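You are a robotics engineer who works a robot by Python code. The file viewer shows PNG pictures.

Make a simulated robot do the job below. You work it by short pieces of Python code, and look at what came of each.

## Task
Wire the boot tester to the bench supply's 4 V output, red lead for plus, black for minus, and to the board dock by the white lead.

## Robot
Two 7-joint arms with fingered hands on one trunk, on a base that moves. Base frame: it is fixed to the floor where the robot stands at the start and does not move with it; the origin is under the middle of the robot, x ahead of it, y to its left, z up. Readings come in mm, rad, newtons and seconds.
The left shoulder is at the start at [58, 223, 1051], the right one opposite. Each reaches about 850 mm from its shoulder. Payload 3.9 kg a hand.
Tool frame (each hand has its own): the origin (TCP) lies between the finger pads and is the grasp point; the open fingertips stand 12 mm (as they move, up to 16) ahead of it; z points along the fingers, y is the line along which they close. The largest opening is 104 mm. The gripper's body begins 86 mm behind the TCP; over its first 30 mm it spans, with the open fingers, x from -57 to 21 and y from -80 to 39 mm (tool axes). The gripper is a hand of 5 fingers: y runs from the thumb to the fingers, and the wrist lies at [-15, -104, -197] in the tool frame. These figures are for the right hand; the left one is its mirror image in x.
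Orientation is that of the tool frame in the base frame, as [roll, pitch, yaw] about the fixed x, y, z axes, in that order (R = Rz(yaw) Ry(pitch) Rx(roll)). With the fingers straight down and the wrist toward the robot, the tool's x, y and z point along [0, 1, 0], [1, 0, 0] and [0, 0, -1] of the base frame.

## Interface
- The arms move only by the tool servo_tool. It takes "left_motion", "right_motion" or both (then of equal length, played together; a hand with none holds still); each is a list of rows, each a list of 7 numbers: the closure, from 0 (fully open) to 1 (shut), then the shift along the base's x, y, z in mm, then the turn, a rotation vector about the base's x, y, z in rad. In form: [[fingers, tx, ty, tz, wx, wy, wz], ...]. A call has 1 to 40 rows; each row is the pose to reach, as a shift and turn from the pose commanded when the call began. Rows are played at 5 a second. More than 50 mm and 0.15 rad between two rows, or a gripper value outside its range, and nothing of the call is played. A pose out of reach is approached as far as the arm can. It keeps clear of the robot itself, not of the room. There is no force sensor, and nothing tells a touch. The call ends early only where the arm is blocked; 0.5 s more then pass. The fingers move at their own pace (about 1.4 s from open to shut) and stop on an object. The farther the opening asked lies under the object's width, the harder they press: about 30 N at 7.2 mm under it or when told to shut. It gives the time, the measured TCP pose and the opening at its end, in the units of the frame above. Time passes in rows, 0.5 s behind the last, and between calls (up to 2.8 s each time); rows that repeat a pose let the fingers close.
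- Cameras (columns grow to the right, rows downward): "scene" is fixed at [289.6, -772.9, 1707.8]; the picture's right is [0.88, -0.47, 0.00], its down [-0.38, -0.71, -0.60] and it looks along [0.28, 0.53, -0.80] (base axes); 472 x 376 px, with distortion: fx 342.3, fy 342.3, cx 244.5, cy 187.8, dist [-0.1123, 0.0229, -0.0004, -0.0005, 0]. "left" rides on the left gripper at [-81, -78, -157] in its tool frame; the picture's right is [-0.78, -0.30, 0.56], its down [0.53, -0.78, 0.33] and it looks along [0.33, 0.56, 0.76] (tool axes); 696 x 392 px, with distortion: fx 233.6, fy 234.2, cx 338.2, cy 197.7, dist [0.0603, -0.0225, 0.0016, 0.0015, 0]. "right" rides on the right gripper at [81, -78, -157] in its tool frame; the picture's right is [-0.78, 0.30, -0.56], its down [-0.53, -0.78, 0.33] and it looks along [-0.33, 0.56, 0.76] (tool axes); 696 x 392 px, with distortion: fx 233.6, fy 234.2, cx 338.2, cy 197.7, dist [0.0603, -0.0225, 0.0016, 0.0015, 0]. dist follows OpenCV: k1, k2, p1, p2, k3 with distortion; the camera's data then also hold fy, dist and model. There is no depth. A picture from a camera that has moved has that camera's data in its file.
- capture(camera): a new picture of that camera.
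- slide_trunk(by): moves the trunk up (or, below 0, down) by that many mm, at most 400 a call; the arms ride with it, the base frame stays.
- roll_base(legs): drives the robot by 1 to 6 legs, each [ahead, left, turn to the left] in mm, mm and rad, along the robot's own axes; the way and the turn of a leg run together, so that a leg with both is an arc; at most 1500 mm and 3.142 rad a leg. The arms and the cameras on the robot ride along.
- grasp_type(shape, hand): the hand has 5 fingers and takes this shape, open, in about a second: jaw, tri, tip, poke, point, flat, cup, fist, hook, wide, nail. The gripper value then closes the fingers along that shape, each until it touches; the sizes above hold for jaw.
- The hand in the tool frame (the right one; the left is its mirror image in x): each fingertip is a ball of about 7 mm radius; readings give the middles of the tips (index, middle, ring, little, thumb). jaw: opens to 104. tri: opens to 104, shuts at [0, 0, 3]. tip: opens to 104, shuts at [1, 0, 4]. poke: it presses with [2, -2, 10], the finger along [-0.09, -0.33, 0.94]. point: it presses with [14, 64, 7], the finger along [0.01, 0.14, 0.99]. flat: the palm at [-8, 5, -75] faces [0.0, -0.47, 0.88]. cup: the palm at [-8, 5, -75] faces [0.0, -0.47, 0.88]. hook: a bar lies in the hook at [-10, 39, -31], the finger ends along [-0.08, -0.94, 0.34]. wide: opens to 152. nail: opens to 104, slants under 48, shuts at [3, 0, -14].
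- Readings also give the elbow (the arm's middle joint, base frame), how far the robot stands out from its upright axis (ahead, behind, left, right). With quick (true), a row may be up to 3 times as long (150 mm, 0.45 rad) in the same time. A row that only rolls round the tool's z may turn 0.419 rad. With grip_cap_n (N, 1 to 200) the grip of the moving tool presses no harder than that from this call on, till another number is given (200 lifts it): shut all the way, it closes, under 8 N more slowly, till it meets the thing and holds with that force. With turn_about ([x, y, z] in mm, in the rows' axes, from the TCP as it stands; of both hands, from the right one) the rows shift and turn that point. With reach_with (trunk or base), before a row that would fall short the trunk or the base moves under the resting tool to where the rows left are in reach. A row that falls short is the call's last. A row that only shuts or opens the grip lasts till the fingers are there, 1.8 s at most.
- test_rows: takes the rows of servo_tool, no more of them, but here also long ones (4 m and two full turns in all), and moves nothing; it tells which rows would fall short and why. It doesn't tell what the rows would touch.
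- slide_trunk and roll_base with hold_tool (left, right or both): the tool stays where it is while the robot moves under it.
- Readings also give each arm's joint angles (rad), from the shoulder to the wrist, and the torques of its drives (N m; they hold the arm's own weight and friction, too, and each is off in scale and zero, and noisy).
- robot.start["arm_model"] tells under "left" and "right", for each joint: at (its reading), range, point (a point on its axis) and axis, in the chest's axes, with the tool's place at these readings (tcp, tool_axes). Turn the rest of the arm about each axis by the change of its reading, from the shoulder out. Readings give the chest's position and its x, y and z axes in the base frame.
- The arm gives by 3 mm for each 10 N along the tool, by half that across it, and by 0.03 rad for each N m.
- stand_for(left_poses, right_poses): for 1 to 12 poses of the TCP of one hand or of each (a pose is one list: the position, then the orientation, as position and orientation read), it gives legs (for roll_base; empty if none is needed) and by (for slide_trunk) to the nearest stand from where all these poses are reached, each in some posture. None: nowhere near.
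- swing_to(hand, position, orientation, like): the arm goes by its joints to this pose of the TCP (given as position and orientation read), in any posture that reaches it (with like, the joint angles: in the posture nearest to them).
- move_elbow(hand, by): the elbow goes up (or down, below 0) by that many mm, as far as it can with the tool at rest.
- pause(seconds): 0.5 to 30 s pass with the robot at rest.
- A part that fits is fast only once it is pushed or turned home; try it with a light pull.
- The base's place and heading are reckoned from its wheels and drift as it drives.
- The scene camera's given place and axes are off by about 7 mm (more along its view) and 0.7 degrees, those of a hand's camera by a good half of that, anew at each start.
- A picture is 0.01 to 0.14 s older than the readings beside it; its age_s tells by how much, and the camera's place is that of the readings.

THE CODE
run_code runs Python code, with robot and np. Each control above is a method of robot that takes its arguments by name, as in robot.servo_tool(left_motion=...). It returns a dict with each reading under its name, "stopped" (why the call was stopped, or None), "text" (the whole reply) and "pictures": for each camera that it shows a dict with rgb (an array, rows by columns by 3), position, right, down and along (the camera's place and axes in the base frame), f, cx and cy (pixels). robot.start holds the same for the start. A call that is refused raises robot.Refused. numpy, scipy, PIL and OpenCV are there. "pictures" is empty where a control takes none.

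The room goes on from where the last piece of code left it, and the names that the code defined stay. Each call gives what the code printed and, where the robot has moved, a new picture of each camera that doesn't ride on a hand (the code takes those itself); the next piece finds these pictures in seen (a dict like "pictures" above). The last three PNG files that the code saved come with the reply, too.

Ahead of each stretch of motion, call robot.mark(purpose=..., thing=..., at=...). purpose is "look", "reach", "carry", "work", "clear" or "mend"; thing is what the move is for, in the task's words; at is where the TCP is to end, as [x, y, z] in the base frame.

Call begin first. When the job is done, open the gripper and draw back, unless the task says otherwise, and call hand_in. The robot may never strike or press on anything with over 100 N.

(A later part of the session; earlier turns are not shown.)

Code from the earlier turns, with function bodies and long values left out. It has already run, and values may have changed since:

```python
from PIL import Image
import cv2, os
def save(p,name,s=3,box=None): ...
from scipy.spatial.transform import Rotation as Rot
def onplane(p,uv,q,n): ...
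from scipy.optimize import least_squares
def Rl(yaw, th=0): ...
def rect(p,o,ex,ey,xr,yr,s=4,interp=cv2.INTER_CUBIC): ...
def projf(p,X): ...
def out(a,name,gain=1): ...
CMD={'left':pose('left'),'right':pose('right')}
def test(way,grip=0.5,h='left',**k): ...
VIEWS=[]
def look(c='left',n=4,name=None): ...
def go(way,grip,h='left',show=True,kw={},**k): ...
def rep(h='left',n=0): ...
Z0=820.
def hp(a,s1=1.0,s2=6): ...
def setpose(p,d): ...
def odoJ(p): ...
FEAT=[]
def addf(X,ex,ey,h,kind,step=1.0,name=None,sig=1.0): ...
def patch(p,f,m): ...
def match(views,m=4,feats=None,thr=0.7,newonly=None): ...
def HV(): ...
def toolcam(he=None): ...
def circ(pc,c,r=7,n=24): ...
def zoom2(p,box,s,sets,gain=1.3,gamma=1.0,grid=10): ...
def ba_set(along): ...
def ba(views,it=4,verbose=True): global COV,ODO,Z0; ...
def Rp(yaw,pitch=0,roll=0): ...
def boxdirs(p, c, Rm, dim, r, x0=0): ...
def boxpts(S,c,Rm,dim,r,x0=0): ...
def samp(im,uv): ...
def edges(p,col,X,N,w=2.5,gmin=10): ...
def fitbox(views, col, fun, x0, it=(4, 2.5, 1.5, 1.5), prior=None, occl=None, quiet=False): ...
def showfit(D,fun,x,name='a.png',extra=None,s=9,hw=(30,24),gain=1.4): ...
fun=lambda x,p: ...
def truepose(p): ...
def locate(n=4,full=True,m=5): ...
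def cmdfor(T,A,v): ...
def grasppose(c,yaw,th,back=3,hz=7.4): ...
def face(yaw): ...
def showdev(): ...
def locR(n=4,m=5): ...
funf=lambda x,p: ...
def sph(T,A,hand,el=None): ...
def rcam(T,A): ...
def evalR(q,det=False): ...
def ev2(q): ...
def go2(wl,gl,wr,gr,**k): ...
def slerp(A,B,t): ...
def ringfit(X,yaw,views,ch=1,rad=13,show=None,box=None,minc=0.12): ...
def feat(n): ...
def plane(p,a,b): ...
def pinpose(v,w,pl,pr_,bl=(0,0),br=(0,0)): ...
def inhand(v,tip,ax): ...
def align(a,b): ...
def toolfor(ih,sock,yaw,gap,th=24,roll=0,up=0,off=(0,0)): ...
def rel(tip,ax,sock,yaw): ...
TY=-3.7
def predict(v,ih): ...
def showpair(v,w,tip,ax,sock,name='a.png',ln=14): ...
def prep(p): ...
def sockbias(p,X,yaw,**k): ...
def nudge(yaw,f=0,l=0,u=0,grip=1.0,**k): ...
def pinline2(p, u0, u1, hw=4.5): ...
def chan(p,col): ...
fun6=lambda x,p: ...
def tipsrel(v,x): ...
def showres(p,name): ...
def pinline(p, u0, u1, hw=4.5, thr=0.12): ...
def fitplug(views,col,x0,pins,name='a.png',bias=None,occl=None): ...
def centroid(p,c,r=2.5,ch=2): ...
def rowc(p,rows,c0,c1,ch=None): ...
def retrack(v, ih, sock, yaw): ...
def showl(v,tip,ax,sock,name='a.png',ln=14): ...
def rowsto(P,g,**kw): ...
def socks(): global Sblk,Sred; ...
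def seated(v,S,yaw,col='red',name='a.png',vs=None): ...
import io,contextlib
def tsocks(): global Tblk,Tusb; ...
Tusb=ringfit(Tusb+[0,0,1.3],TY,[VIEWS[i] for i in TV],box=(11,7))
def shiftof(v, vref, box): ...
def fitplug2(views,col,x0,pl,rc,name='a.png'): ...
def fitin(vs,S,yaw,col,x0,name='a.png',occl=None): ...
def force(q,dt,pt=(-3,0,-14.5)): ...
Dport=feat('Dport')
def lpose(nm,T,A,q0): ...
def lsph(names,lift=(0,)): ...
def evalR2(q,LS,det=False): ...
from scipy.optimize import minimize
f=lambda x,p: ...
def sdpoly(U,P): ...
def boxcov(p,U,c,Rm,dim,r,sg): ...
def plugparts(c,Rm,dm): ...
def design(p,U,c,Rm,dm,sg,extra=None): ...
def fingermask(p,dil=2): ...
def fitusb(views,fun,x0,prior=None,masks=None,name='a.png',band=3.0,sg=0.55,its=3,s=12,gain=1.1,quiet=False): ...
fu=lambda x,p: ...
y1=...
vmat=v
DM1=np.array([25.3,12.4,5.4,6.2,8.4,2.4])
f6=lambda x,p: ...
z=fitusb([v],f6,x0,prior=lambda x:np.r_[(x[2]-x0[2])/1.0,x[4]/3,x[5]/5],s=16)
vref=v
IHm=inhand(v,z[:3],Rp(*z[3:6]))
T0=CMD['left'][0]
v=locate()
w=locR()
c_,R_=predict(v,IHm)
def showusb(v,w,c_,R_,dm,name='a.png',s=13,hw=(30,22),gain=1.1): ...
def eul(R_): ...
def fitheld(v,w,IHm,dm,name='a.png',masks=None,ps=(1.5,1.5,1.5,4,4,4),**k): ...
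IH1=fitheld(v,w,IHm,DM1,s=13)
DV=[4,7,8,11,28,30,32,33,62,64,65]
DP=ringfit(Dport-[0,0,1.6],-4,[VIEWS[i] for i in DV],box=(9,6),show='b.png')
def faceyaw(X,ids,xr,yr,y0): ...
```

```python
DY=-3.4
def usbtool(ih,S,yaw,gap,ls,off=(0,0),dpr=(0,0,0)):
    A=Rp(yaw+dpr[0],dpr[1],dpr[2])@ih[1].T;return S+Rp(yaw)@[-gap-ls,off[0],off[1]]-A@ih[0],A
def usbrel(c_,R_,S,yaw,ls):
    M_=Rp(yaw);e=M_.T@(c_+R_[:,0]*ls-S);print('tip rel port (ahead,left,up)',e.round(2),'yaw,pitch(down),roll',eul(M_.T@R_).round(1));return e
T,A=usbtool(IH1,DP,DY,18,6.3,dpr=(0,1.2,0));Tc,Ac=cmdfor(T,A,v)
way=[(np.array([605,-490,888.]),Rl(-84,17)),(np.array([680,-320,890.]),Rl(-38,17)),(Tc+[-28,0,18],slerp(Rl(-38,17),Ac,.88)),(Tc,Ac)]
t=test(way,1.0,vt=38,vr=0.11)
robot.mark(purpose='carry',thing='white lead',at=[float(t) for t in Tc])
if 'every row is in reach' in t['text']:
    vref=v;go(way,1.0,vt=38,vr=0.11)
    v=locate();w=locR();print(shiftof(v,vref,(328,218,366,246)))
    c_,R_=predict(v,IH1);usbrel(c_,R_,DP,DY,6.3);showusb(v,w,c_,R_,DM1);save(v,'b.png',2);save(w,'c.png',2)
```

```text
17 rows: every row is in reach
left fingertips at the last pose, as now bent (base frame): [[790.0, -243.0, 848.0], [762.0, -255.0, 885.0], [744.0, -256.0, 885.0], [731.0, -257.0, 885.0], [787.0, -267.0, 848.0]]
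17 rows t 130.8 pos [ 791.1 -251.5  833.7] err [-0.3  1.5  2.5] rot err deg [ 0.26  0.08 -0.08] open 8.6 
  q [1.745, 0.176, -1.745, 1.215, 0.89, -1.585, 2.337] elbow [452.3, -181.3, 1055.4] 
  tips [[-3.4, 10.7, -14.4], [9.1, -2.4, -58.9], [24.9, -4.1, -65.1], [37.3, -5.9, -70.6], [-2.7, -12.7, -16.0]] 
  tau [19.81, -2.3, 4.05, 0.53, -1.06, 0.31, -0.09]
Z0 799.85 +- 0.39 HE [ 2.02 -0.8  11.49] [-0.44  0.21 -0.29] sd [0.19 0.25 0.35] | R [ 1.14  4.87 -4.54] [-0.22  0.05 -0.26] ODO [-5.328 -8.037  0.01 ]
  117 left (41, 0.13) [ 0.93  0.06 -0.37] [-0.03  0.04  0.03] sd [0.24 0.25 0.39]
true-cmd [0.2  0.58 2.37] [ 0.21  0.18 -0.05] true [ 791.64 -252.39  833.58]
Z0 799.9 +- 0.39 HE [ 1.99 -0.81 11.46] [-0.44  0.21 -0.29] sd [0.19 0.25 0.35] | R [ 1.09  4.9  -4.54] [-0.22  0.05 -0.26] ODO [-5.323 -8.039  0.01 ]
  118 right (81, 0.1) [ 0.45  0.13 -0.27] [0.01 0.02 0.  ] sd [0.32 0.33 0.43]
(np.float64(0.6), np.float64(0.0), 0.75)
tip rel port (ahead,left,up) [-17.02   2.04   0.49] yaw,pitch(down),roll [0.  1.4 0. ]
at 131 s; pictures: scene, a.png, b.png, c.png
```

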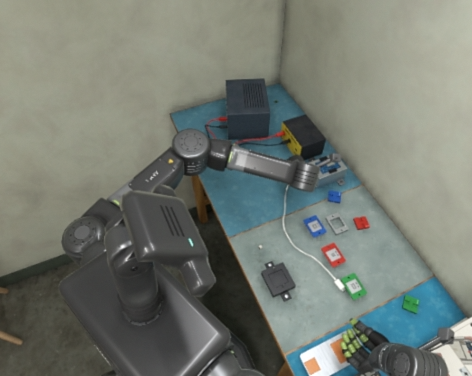

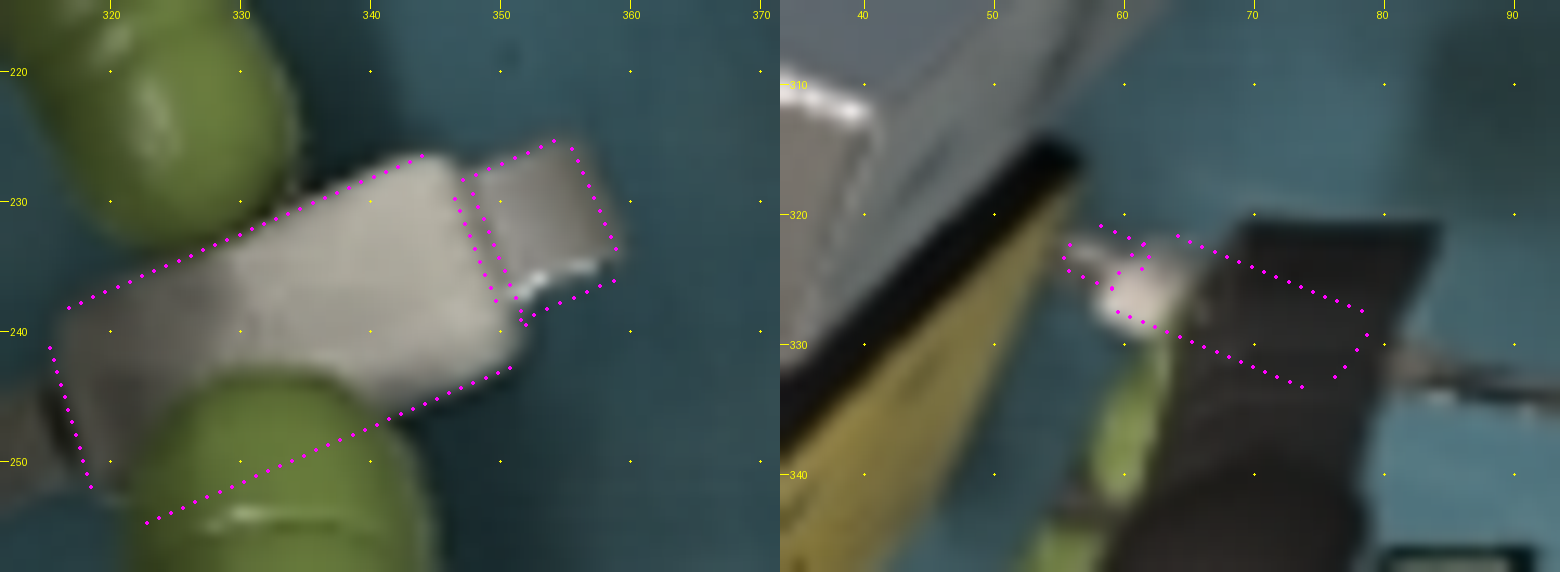

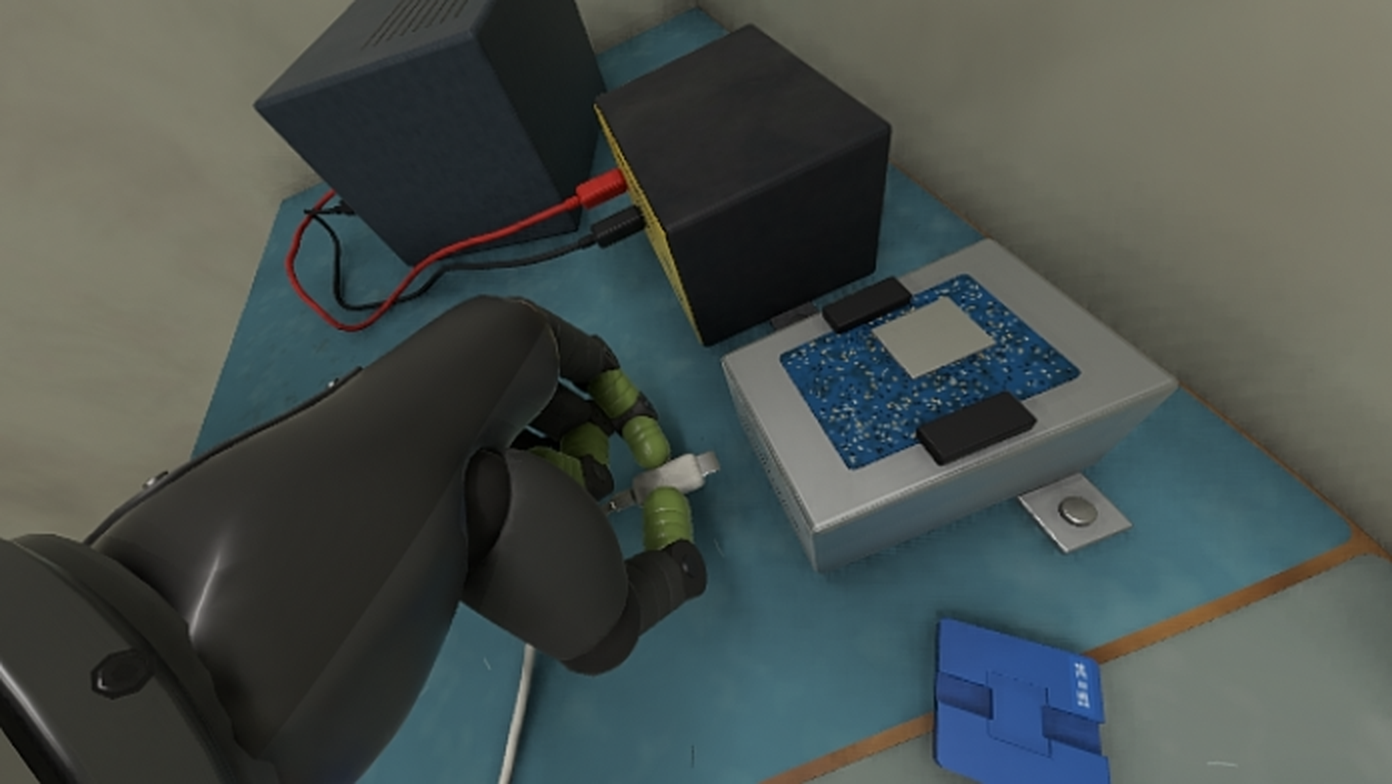

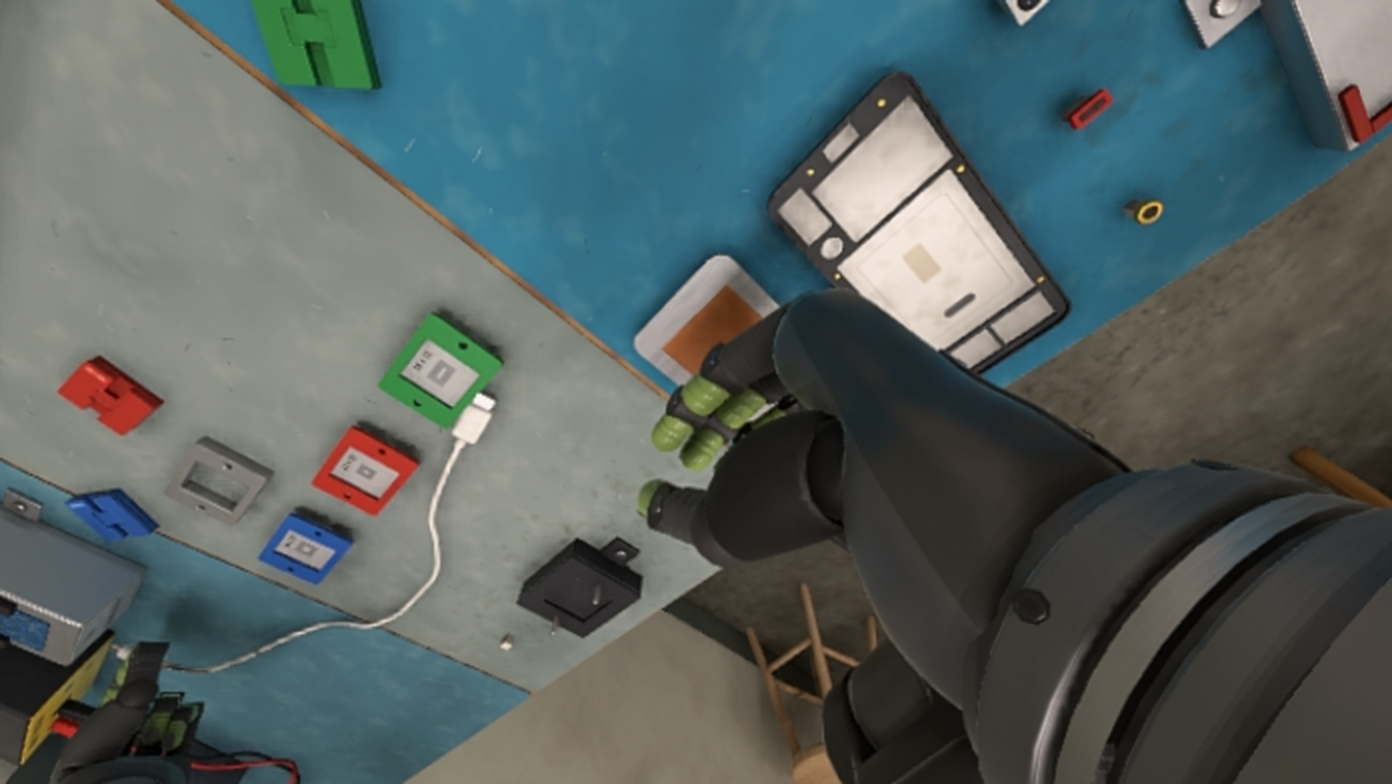

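```python
a=np.hstack([rect(p,np.array([680,-500,Z0+5]),[1,0,0],[0,1,0],(-130,130),(-200,270),2.4) for p in (VIEWS[112],w)]);out(a,'a.png',1.1)
out(np.hstack([rect(p,np.array([690,-610,Z0+6]),[1,0,0],[0,1,0],(-60,70),(-60,60),6) for p in (VIEWS[112],w)]),'b.png',1.0)
```

```text
at 131 s; pictures: a.png, b.png
```

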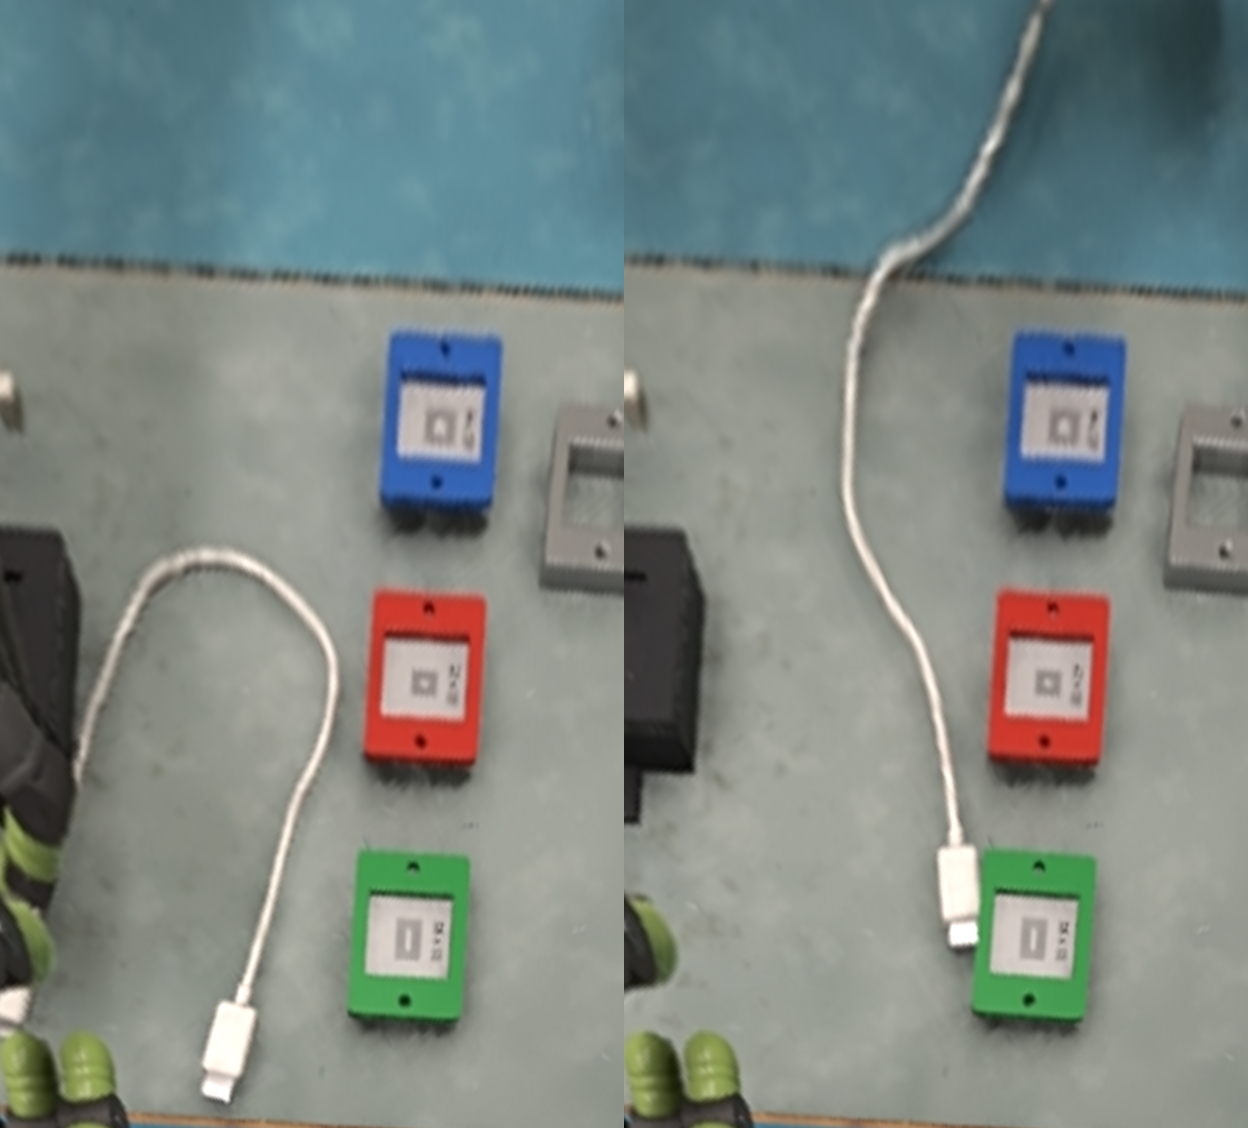

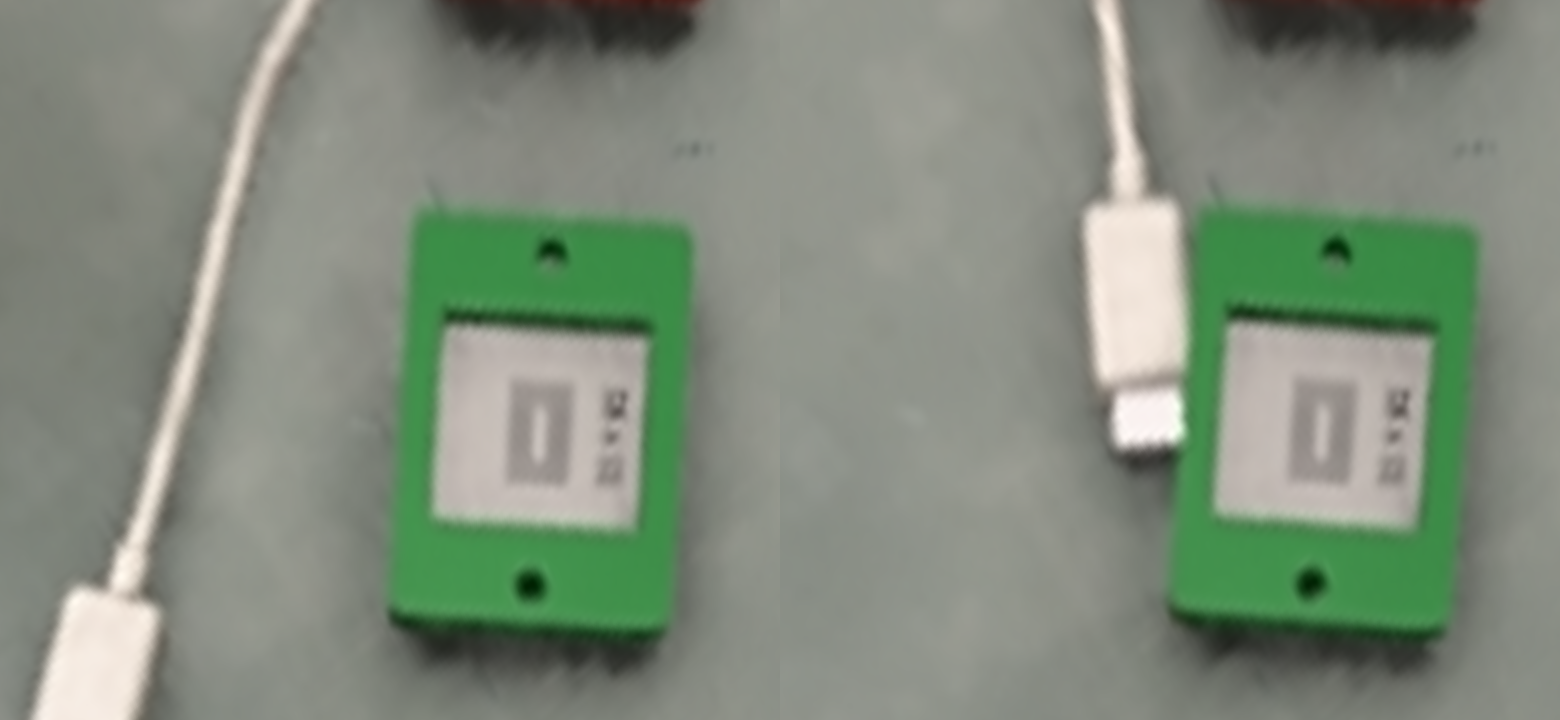

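```python
DVs=[4,7,8,11,28,30,33,62,64,65]
def dsock():
    global DP
    with contextlib.redirect_stdout(io.StringIO()): DP=ringfit(DP,DY,[VIEWS[i] for i in DVs],box=(9,6))
dsock();tsocks();print(DP,Tusb)
ex,ey=face(DY);MD=Rp(DY)
def rectpts(X,a,b,ex,ey,n=8):
    t=np.linspace(-1,1,n);o=np.ones(n);P=np.r_[np.c_[t*a,o*b],np.c_[t*a,-o*b],np.c_[o*a,t*b],np.c_[-o*a,t*b]];return X+P@np.array([ex,ey])
wl_=look('right',n=12);wl_['skip']=True
for k in ('position','right','down','along'): wl_[k]=w[k]
zoom2(wl_,(15,270,90,375),11,[(projf(w,rectpts(DP,5,2,ex,ey,2)),(255,0,255)),(projf(w,rectpts(Tusb,7,3.1,*face(TY),2)),(255,0,255))],gain=1.5).save('a.png')
out(np.vstack([np.hstack([rect(p,DP,ex,ey,(-45,45),(-48,22),7) for p in (VIEWS[8],wl_)]),np.hstack([rect(p,Tusb,*face(TY),(-45,45),(-48,42),7) for p in (VIEWS[8],wl_)])]),'b.png',1.6)
```

```text
[ 827.084 -258.428  841.779] [ 833.879 -145.886  841.936]
at 131 s; pictures: a.png, b.png
```

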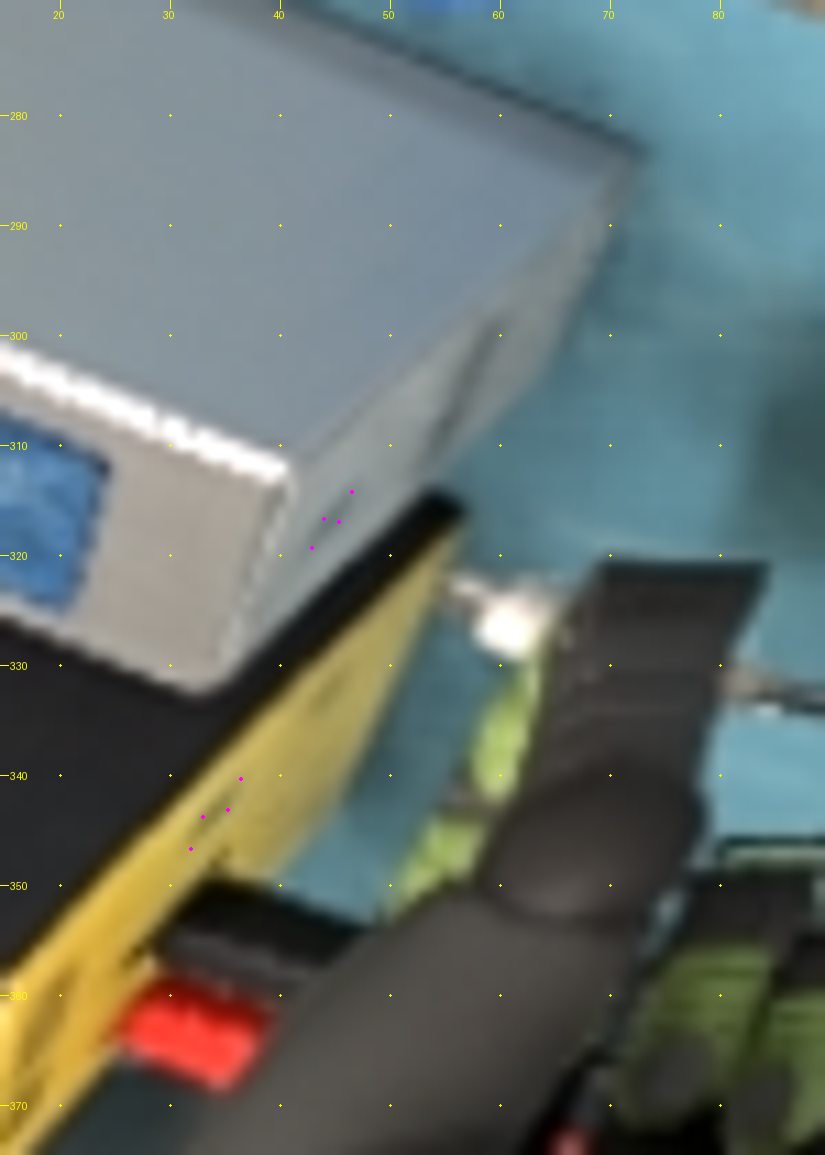

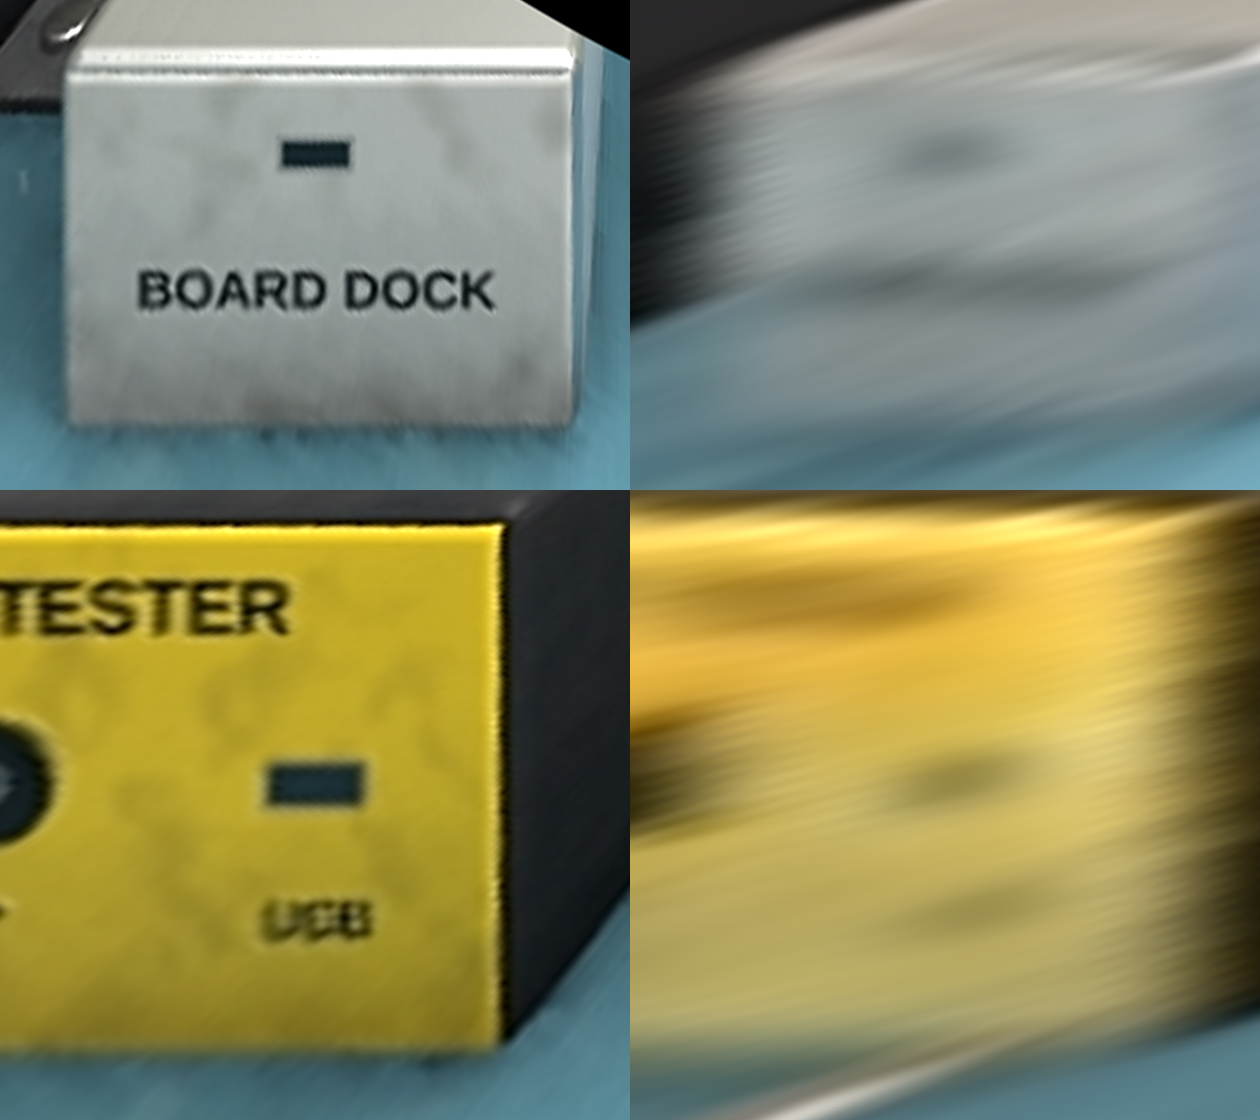

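```python
def blob(p,X,r=3.2,ch=0):
    u=projf(p,X)[0];xx,yy=np.meshgrid(np.arange(int(u[0])-5,int(u[0])+7),np.arange(int(u[1])-5,int(u[1])+7));g=np.asarray(p['rgb'],float)[yy,xx,ch];return u,xx,yy,g
def portbias(p,X,yaw,a,b,ch=0,mx=(-22,22),my=(-9,7)):
    ex,ey=face(yaw);n=np.cross(ex,ey);u,xx,yy,g=blob(p,X,ch=ch);U=np.c_[xx.ravel(),yy.ravel()].astype(float);g=g.ravel()
    F=np.array([onplane(p,q,X,n)-X for q in U]);ok=(F@ex>mx[0])&(F@ex<mx[1])&(F@ey>my[0])&(F@ey<my[1]);U=U[ok];g=g[ok]
    sx,sy=np.meshgrid(np.linspace(-a,a,15),np.linspace(-b,b,9));P=projf(p,X+sx.ravel()[:,None]*ex+sy.ravel()[:,None]*ey)
    def r(x):
        m=np.exp(-((U[:,None]-P[None]-x[:2])**2).sum(2)/2/.55**2).mean(1);B=np.c_[m,np.ones(len(U)),U-u];return g-B@np.linalg.lstsq(B,g,rcond=None)[0]
    o=least_squares(r,[0.01,0.01]);return o.x
bD=portbias(wl_,DP,DY,5,2);bU=portbias(wl_,Tusb,TY,7,3.1,mx=(-22,17),my=(-10,12));print('bias px',bD,bU)
uz=projf(w,DP+[0,0,1])[0]-projf(w,DP)[0];ux=projf(w,DP+MD[:,0])[0]-projf(w,DP)[0];uy=projf(w,DP+MD[:,1])[0]-projf(w,DP)[0];print(ux,uy,uz)
def thumbmask(p,v,c_,R_,lim):
    # keep what lies ahead of the thumb
    a,b=projf(p,[c_+R_@[lim,0,-5],c_+R_@[lim,0,5]]);return a,b
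mk={wl_['id']:lambda U:((U[:,0]-66.0)+(U[:,1]-322)*0.42<0)&((U[:,0]-55.3)+(U[:,1]-322)*0.45>0),v['id']:lambda U:U[:,0]>316}
ih=fitheld(v,wl_,IH1,DM1,masks=mk,s=14,gain=1.5);c_,R_=predict(v,ih);usbrel(c_,R_,DP,DY,6.3)
ihl=fitheld(v,None,IH1,DM1,masks=mk,name=None);usbrel(*predict(v,ihl),DP,DY,6.3)
```

```text
bias px [ 0.043 -0.103] [-0.171 -0.109]
[-0.709 -0.281] [-0.108  0.268] [-0.633  0.598]
x [ 803.92 -255.18  843.04   -2.81    0.81    3.06] 
 sd [0.1  0.16 0.25 0.85 1.43 1.35] sc [np.float64(22.1), np.float64(17.4)]
in hand [-14.99  -1.18  -4.63] ypr rel [2.4 4.1 0.4]
tip rel port (ahead,left,up) [-17.01   1.93   1.17] yaw,pitch(down),roll [0.6 0.8 3.1]
x [ 803.88 -254.84  842.39   -2.93    0.76    1.16] 
 sd [0.12 0.56 1.06 1.03 1.82 1.86] sc [np.float64(22.1)]
in hand [-14.69  -0.87  -4.03] ypr rel [ 2.3  4.1 -1.5]
tip rel port (ahead,left,up) [-17.08   2.26   0.53] yaw,pitch(down),roll [0.5 0.8 1.2]
at 131 s; pictures: a.png
```

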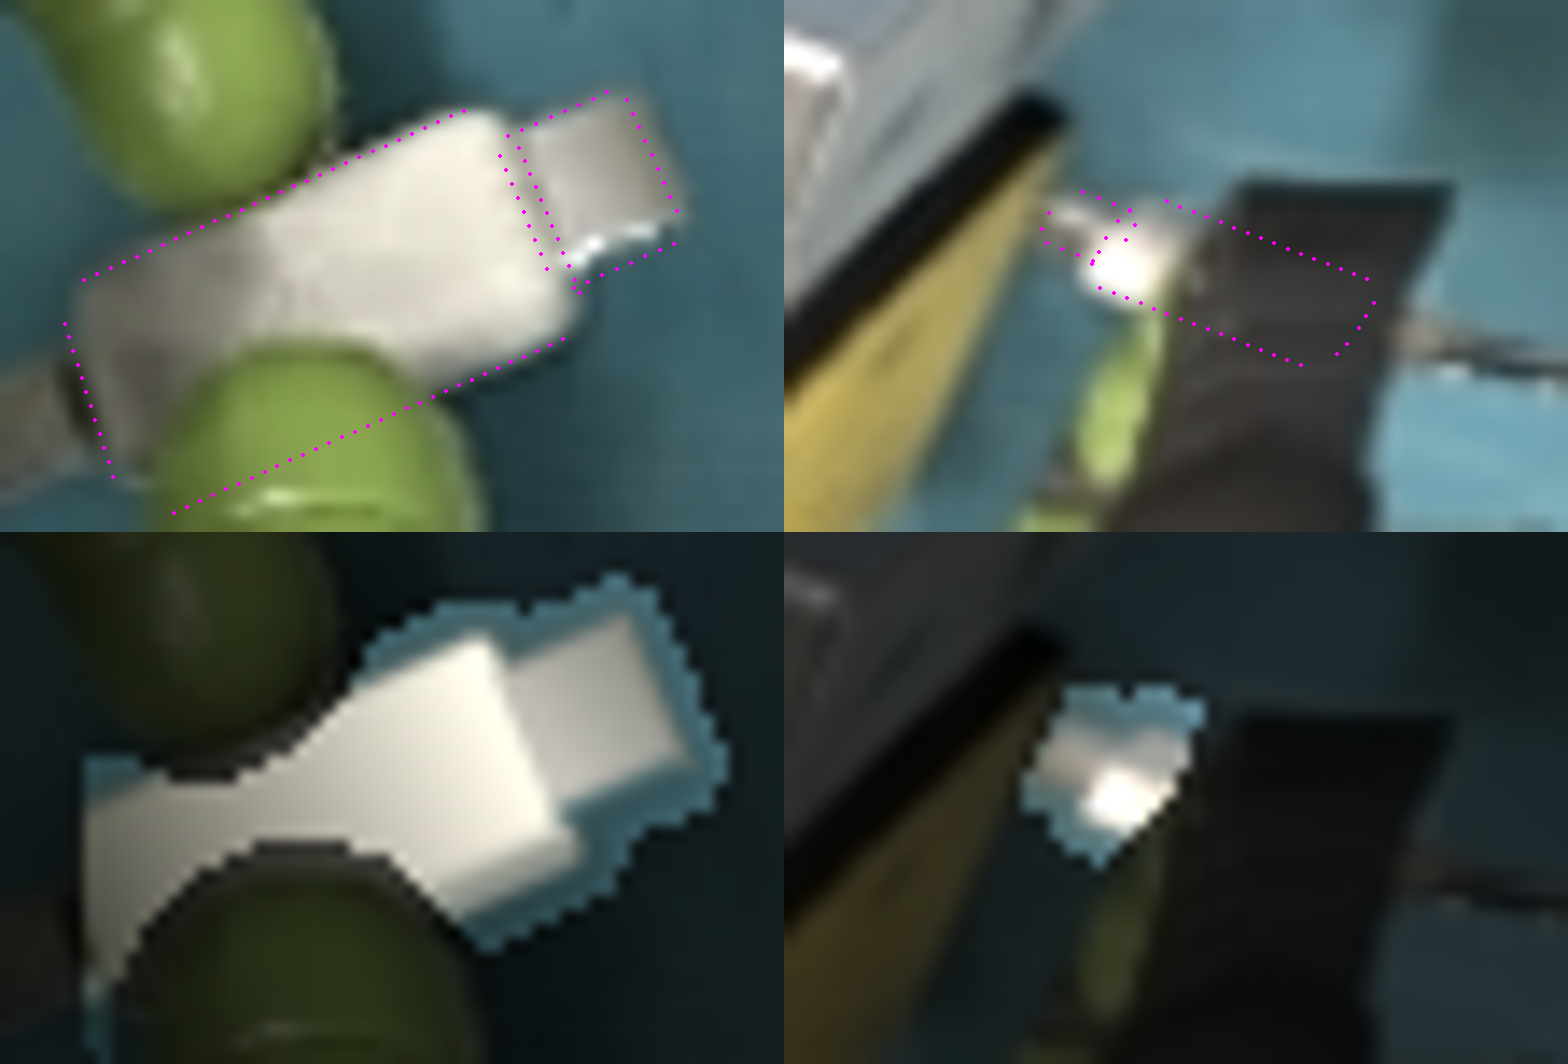

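```python
def lin(p,g=2.2):
    q={k:p[k] for k in ('position','right','down','along','f','fy','cx','cy','dist','id','cam') if k in p}
    for k in ('T','A','tips','cmd'):
        if k in p:q[k]=p[k]
    a=np.asarray(p['rgb'],float);q['rgb']=255*(np.clip(a,0,255)/255)**g;q['fm']=fingermask0(p);return q
if 'fingermask0' not in globals():
    fingermask0=fingermask
    def fingermask(p,dil=2): return p['fm'] if 'fm' in p else fingermask0(p,dil)
for g in (1.0,2.2):
  for sg in (0.45,0.6):
    print(g,sg);fitusb([lin(vmat,g),lin(VIEWS[111],g),lin(VIEWS[10],g)],fu,y1,prior=lambda x:np.array([(x[3]-x[6]/2)/.3,(x[6]-6)/2,(x[9]-2.5)/.3]),name=None,sg=sg,its=2)
```

```text
1.0 0.45
x [ 553.19 -654.46 -105.15    2.55   25.14   12.41    4.99    6.1     8.25    2.16] 
 sd [0.03 0.06 0.09 0.08 0.07 0.05 0.13 0.09 0.06 0.21] sc [np.float64(13.1), np.float64(10.7), np.float64(10.0)]
1.0 0.6
x [ 553.18 -654.53 -105.07    2.61   25.25   12.45    5.06    6.07    8.31    2.08] 
 sd [0.04 0.06 0.09 0.09 0.07 0.06 0.14 0.1  0.07 0.23] sc [np.float64(12.7), np.float64(10.1), np.float64(9.4)]
2.2 0.45
x [ 553.21 -654.43 -105.07    2.62   24.97   12.14    4.95    6.07    8.06    2.02] 
 sd [0.03 0.05 0.1  0.09 0.07 0.05 0.14 0.09 0.06 0.22] sc [np.float64(12.6), np.float64(10.9), np.float64(13.5)]
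2.2 0.6
x [ 553.2  -654.5  -105.01    2.59   25.09   12.19    5.03    6.03    8.1     2.01] 
 sd [0.04 0.05 0.09 0.1  0.07 0.05 0.16 0.1  0.07 0.24] sc [np.float64(12.3), np.float64(10.8), np.float64(12.1)]
at 131 s; pictures: none, as the robot has not moved
```

```python
DM1=np.array([25.0,12.1,5.1,6.05,8.1,2.1]);LS1=6.05
ihA=fitheld(lin(VIEWS[115]),lin(VIEWS[116]),IH1,DM1,name=None)
print('on mat');z=fitusb([lin(VIEWS[114])],lambda x,p:(x[:3],Rp(*x[3:6]),DM1),np.r_[553,-654.6,802.4,-105,0,0],prior=lambda x:np.r_[(x[2]-Z0-2.55)/.2,x[4]/3,x[5]/5],name=None);ih_=inhand(VIEWS[114],z[:3],Rp(*z[3:6]));print(ih_[0].round(2),eul(Rl(0,17)@ih_[1]).round(1))
for g in (2.2,1.5):
    ih=fitheld(lin(v,g),lin(wl_,g),IH1,DM1,masks=mk,s=14,gain=2.5);c_,R_=predict(v,ih);usbrel(c_,R_,DP,DY,LS1)
```

```text
x [ 565.59 -612.45  864.84 -103.28    5.32   -0.09] 
 sd [0.06 0.05 0.1  0.39 0.65 0.72] sc [np.float64(12.6), np.float64(22.1)]
in hand [-14.74  -0.99  -4.11] ypr rel [ 1.8  5.1 -1.7]
on mat
x [ 552.77 -654.54  802.5  -103.63    4.5    -0.32] 
 sd [0.12 0.06 0.2  0.49 0.89 0.89] sc [np.float64(13.3)]
[-14.62  -0.48  -4.39] [ 1.5  4.3 -2. ]
x [ 803.82 -255.14  843.02   -4.12   -1.97    3.29] 
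 sd [0.08 0.14 0.2  0.84 1.66 1.15] sc [np.float64(14.2), np.float64(12.2)]
in hand [-14.88  -1.15  -4.65] ypr rel [1.3 1.3 0.5]
tip rel port (ahead,left,up) [-17.37   1.82   1.45] yaw,pitch(down),roll [-0.7 -2.   3.3]
x [ 803.89 -255.2   843.19   -4.12   -1.8     3.87] 
 sd [0.09 0.16 0.23 0.87 1.69 1.35] sc [np.float64(19.3), np.float64(15.7)]
in hand [-15.02  -1.19  -4.78] ypr rel [1.3 1.5 1.1]
tip rel port (ahead,left,up) [-17.29   1.77   1.6 ] yaw,pitch(down),roll [-0.7 -1.8  3.9]
at 131 s; pictures: a.png
```

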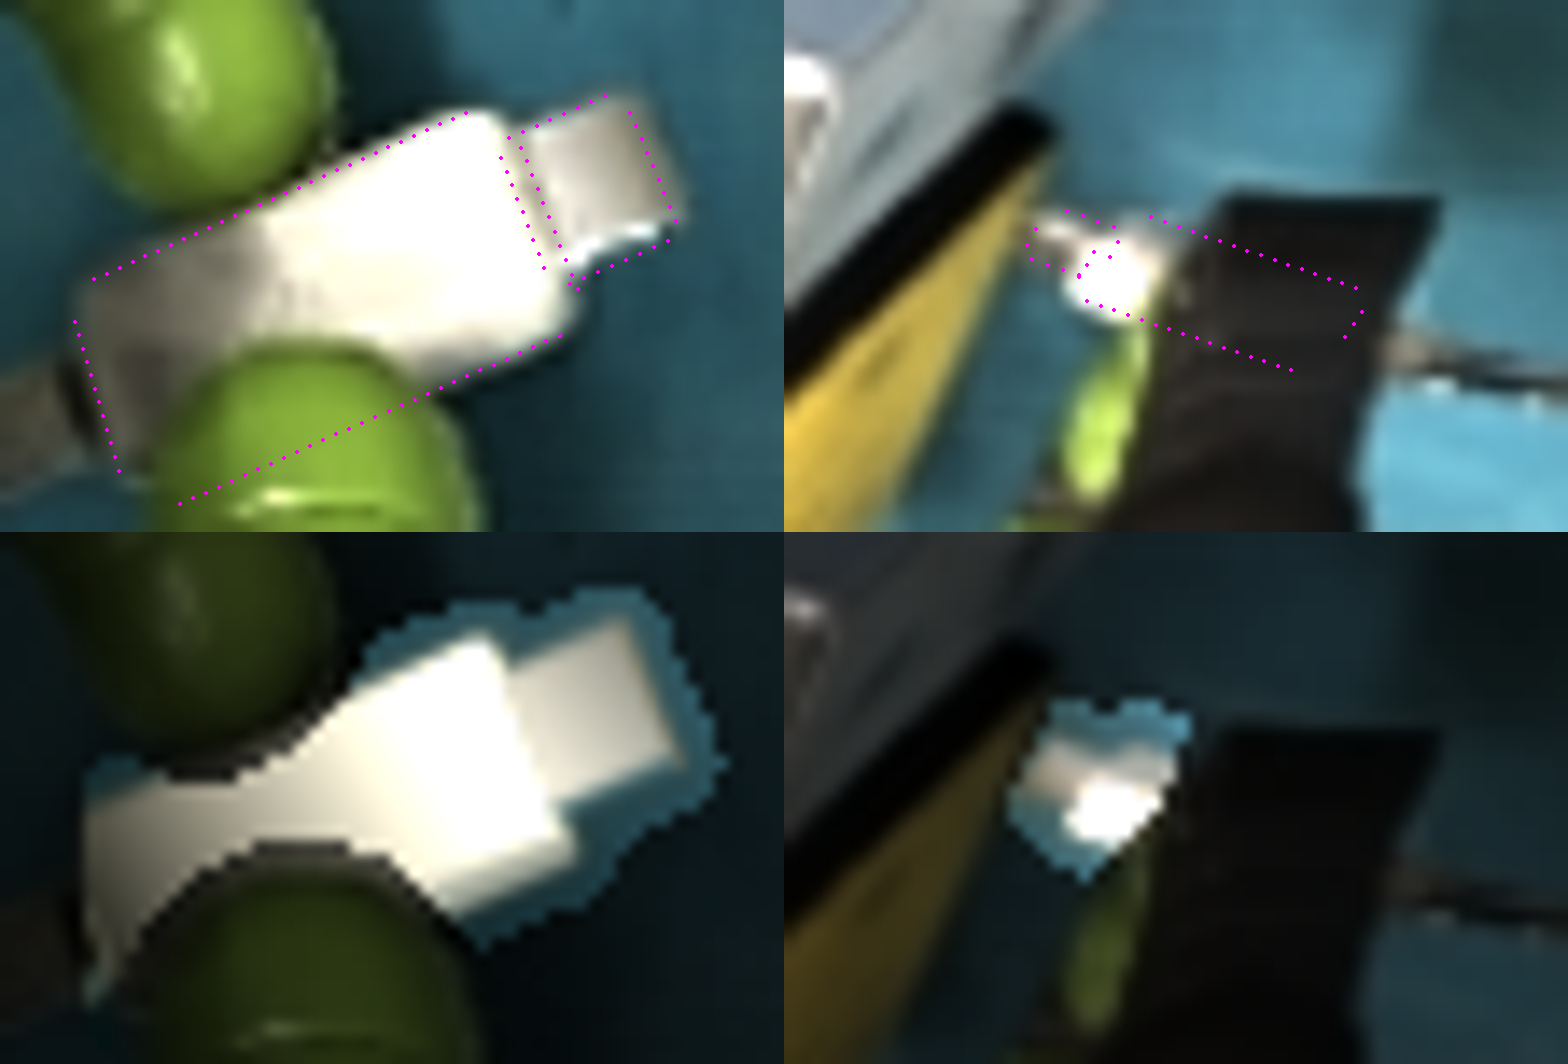

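```python
IH1=fitheld(lin(v),lin(wl_),IH1,DM1,masks=mk,name=None,ps=(1.5,1.5,1.5,2,2,2),quiet=True)
robot.mark(purpose='work',thing='white lead',at=[float(t) for t in CMD['left'][0]+MD@[24,-1.8,-1.5]])
vref=v;nudge(DY,11.3,-1.8,-1.5,n=3)
def both(ih,S,yaw,dm,lim=(0.42,),n=8,ps=(1,1,1,2,2,2),name='a.png',fit=True,box=(328,218,366,246),back=7.0,front=None):
    global v,w,vref
    v=locate();w=locR(n=n);print('shift',shiftof(v,vref,box));c_,R_=predict(v,ih);print('as held before: ',end='');usbrel(c_,R_,S,yaw,dm[3]);return c_,R_
c_,R_=both(IH1,DP,DY,DM1);showusb(v,w,c_,R_,DM1,gain=1.5)
```

```text
in hand [-14.86  -1.18  -4.71] ypr rel [ 2.   3.5 -0.8]
3 rows t 131.8 pos [ 802.4 -256.5  831. ] err [-0.2 -1.1  1.3] rot err deg [ 0.26  0.08 -0.08] open 8.6 
  q [1.737, 0.134, -1.74, 1.138, 0.887, -1.564, 2.309] elbow [457.6, -193.4, 1049.7] 
  tips [[-3.4, 10.7, -14.4], [9.1, -2.4, -58.9], [24.9, -4.1, -65.1], [37.3, -5.9, -70.6], [-2.7, -12.7, -16.0]] 
  tau [20.69, -1.68, 3.87, 0.92, -1.01, 0.15, -0.06]
Z0 799.91 +- 0.39 HE [ 2.   -0.85 11.46] [-0.44  0.21 -0.29] sd [0.19 0.25 0.35] | R [ 1.12  4.89 -4.6 ] [-0.22  0.05 -0.26] ODO [-5.311 -8.017  0.01 ]
  120 left (35, 0.12) [-0.19  0.69 -0.42] [-0.05 -0.02  0.01] sd [0.24 0.25 0.38]
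true-cmd [ 0.78 -0.94  2.39] [ 0.2   0.15 -0.11] true [ 803.39 -256.38  832.1 ]
Z0 799.92 +- 0.38 HE [ 1.99 -0.85 11.45] [-0.44  0.22 -0.29] sd [0.19 0.25 0.35] | R [ 1.11  4.91 -4.59] [-0.22  0.05 -0.25] ODO [-5.315 -8.002  0.01 ]
  121 right (89, 0.07) [ 0.19  0.26 -0.22] [0.01 0.01 0.01] sd [0.31 0.31 0.42]
shift (np.float64(-0.1), np.float64(0.1), 0.95)
as held before: tip rel port (ahead,left,up) [-5.48 -1.42 -0.21] yaw,pitch(down),roll [0.  0.2 1.9]
at 132 s; pictures: scene, a.png
```

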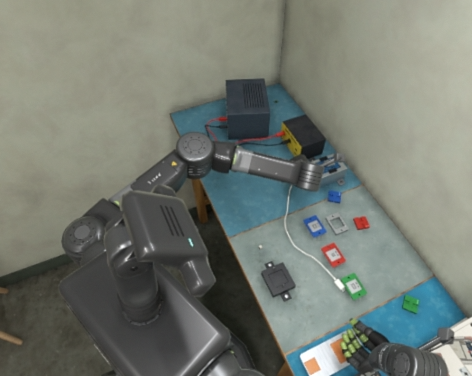

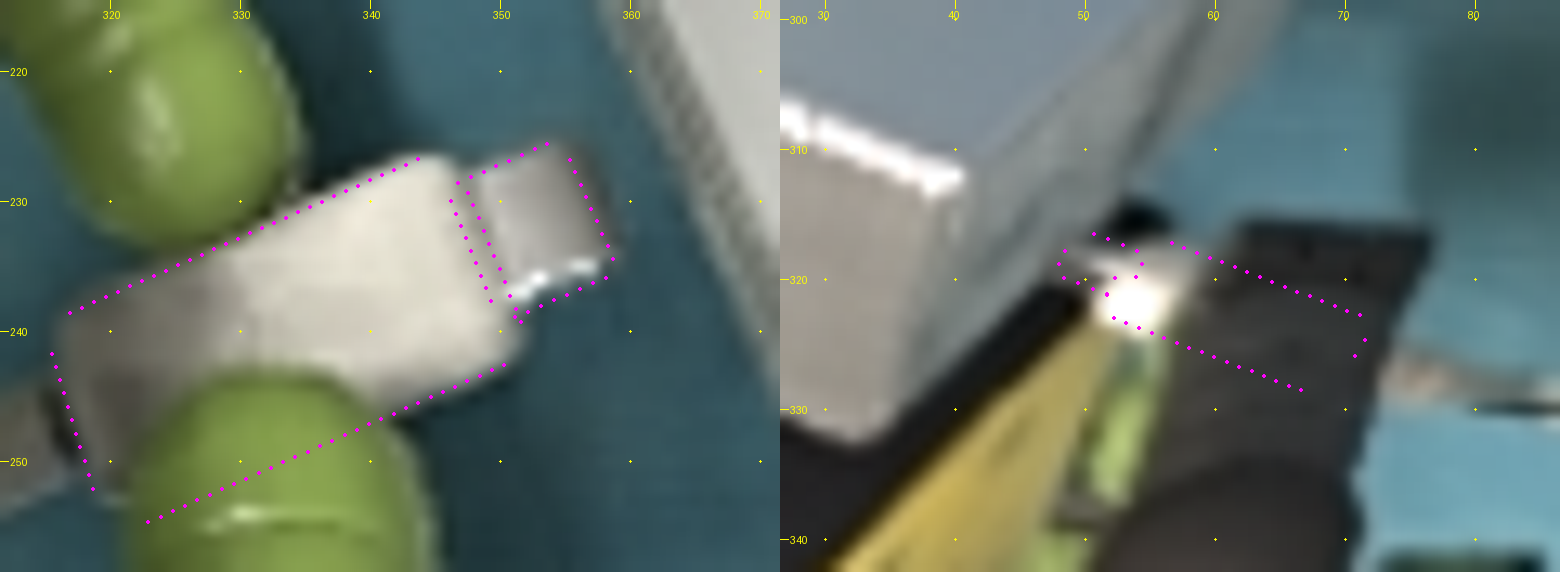

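```python
vref=v;nudge(DY,4.3,1.3,0.2,n=2)
c_,R_=both(IH1,DP,DY,DM1);showusb(v,w,c_,R_,DM1,gain=1.5);dsock();print(DP);usbrel(c_,R_,DP,DY,LS1)
```

```text
2 rows t 132.5 pos [ 806.3 -254.5  833. ] err [-0.7 -0.1  3.1] rot err deg [ 0.22  0.15 -0.1 ] open 8.6 
  q [1.735, 0.126, -1.738, 1.11, 0.887, -1.553, 2.292] elbow [457.1, -195.9, 1053.1] 
  tips [[-3.4, 10.7, -14.4], [9.1, -2.4, -58.9], [24.9, -4.1, -65.1], [37.3, -5.9, -70.6], [-2.7, -12.7, -16.0]] 
  tau [21.03, -2.7, 4.41, 1.02, -1.31, 0.43, -0.03]
Z0 799.93 +- 0.38 HE [ 2.   -0.86 11.44] [-0.44  0.22 -0.29] sd [0.19 0.24 0.34] | R [ 1.11  4.91 -4.61] [-0.22  0.05 -0.25] ODO [-5.308 -7.992  0.01 ]
  122 left (32, 0.11) [ 0.01  0.16 -0.04] [ 0.   -0.   -0.04] sd [0.23 0.25 0.38]
true-cmd [0.45 0.2  2.51] [ 0.21  0.22 -0.09] true [ 807.44 -254.19  832.42]
Z0 799.94 +- 0.38 HE [ 1.99 -0.86 11.43] [-0.44  0.22 -0.29] sd [0.18 0.24 0.34] | R [ 1.1   4.91 -4.6 ] [-0.22  0.05 -0.25] ODO [-5.312 -7.992  0.01 ]
  123 right (89, 0.06) [ 0.14  0.16 -0.23] [0.02 0.01 0.  ] sd [0.3  0.3  0.42]
shift (np.float64(-0.2), np.float64(0.4), 0.88)
as held before: tip rel port (ahead,left,up) [-1.56  1.01  0.1 ] yaw,pitch(down),roll [0.  0.3 1.9]
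[ 827.11  -258.466  841.826]
tip rel port (ahead,left,up) [-1.59  1.04  0.05] yaw,pitch(down),roll [0.  0.3 1.9]
at 133 s; pictures: scene, a.png
```

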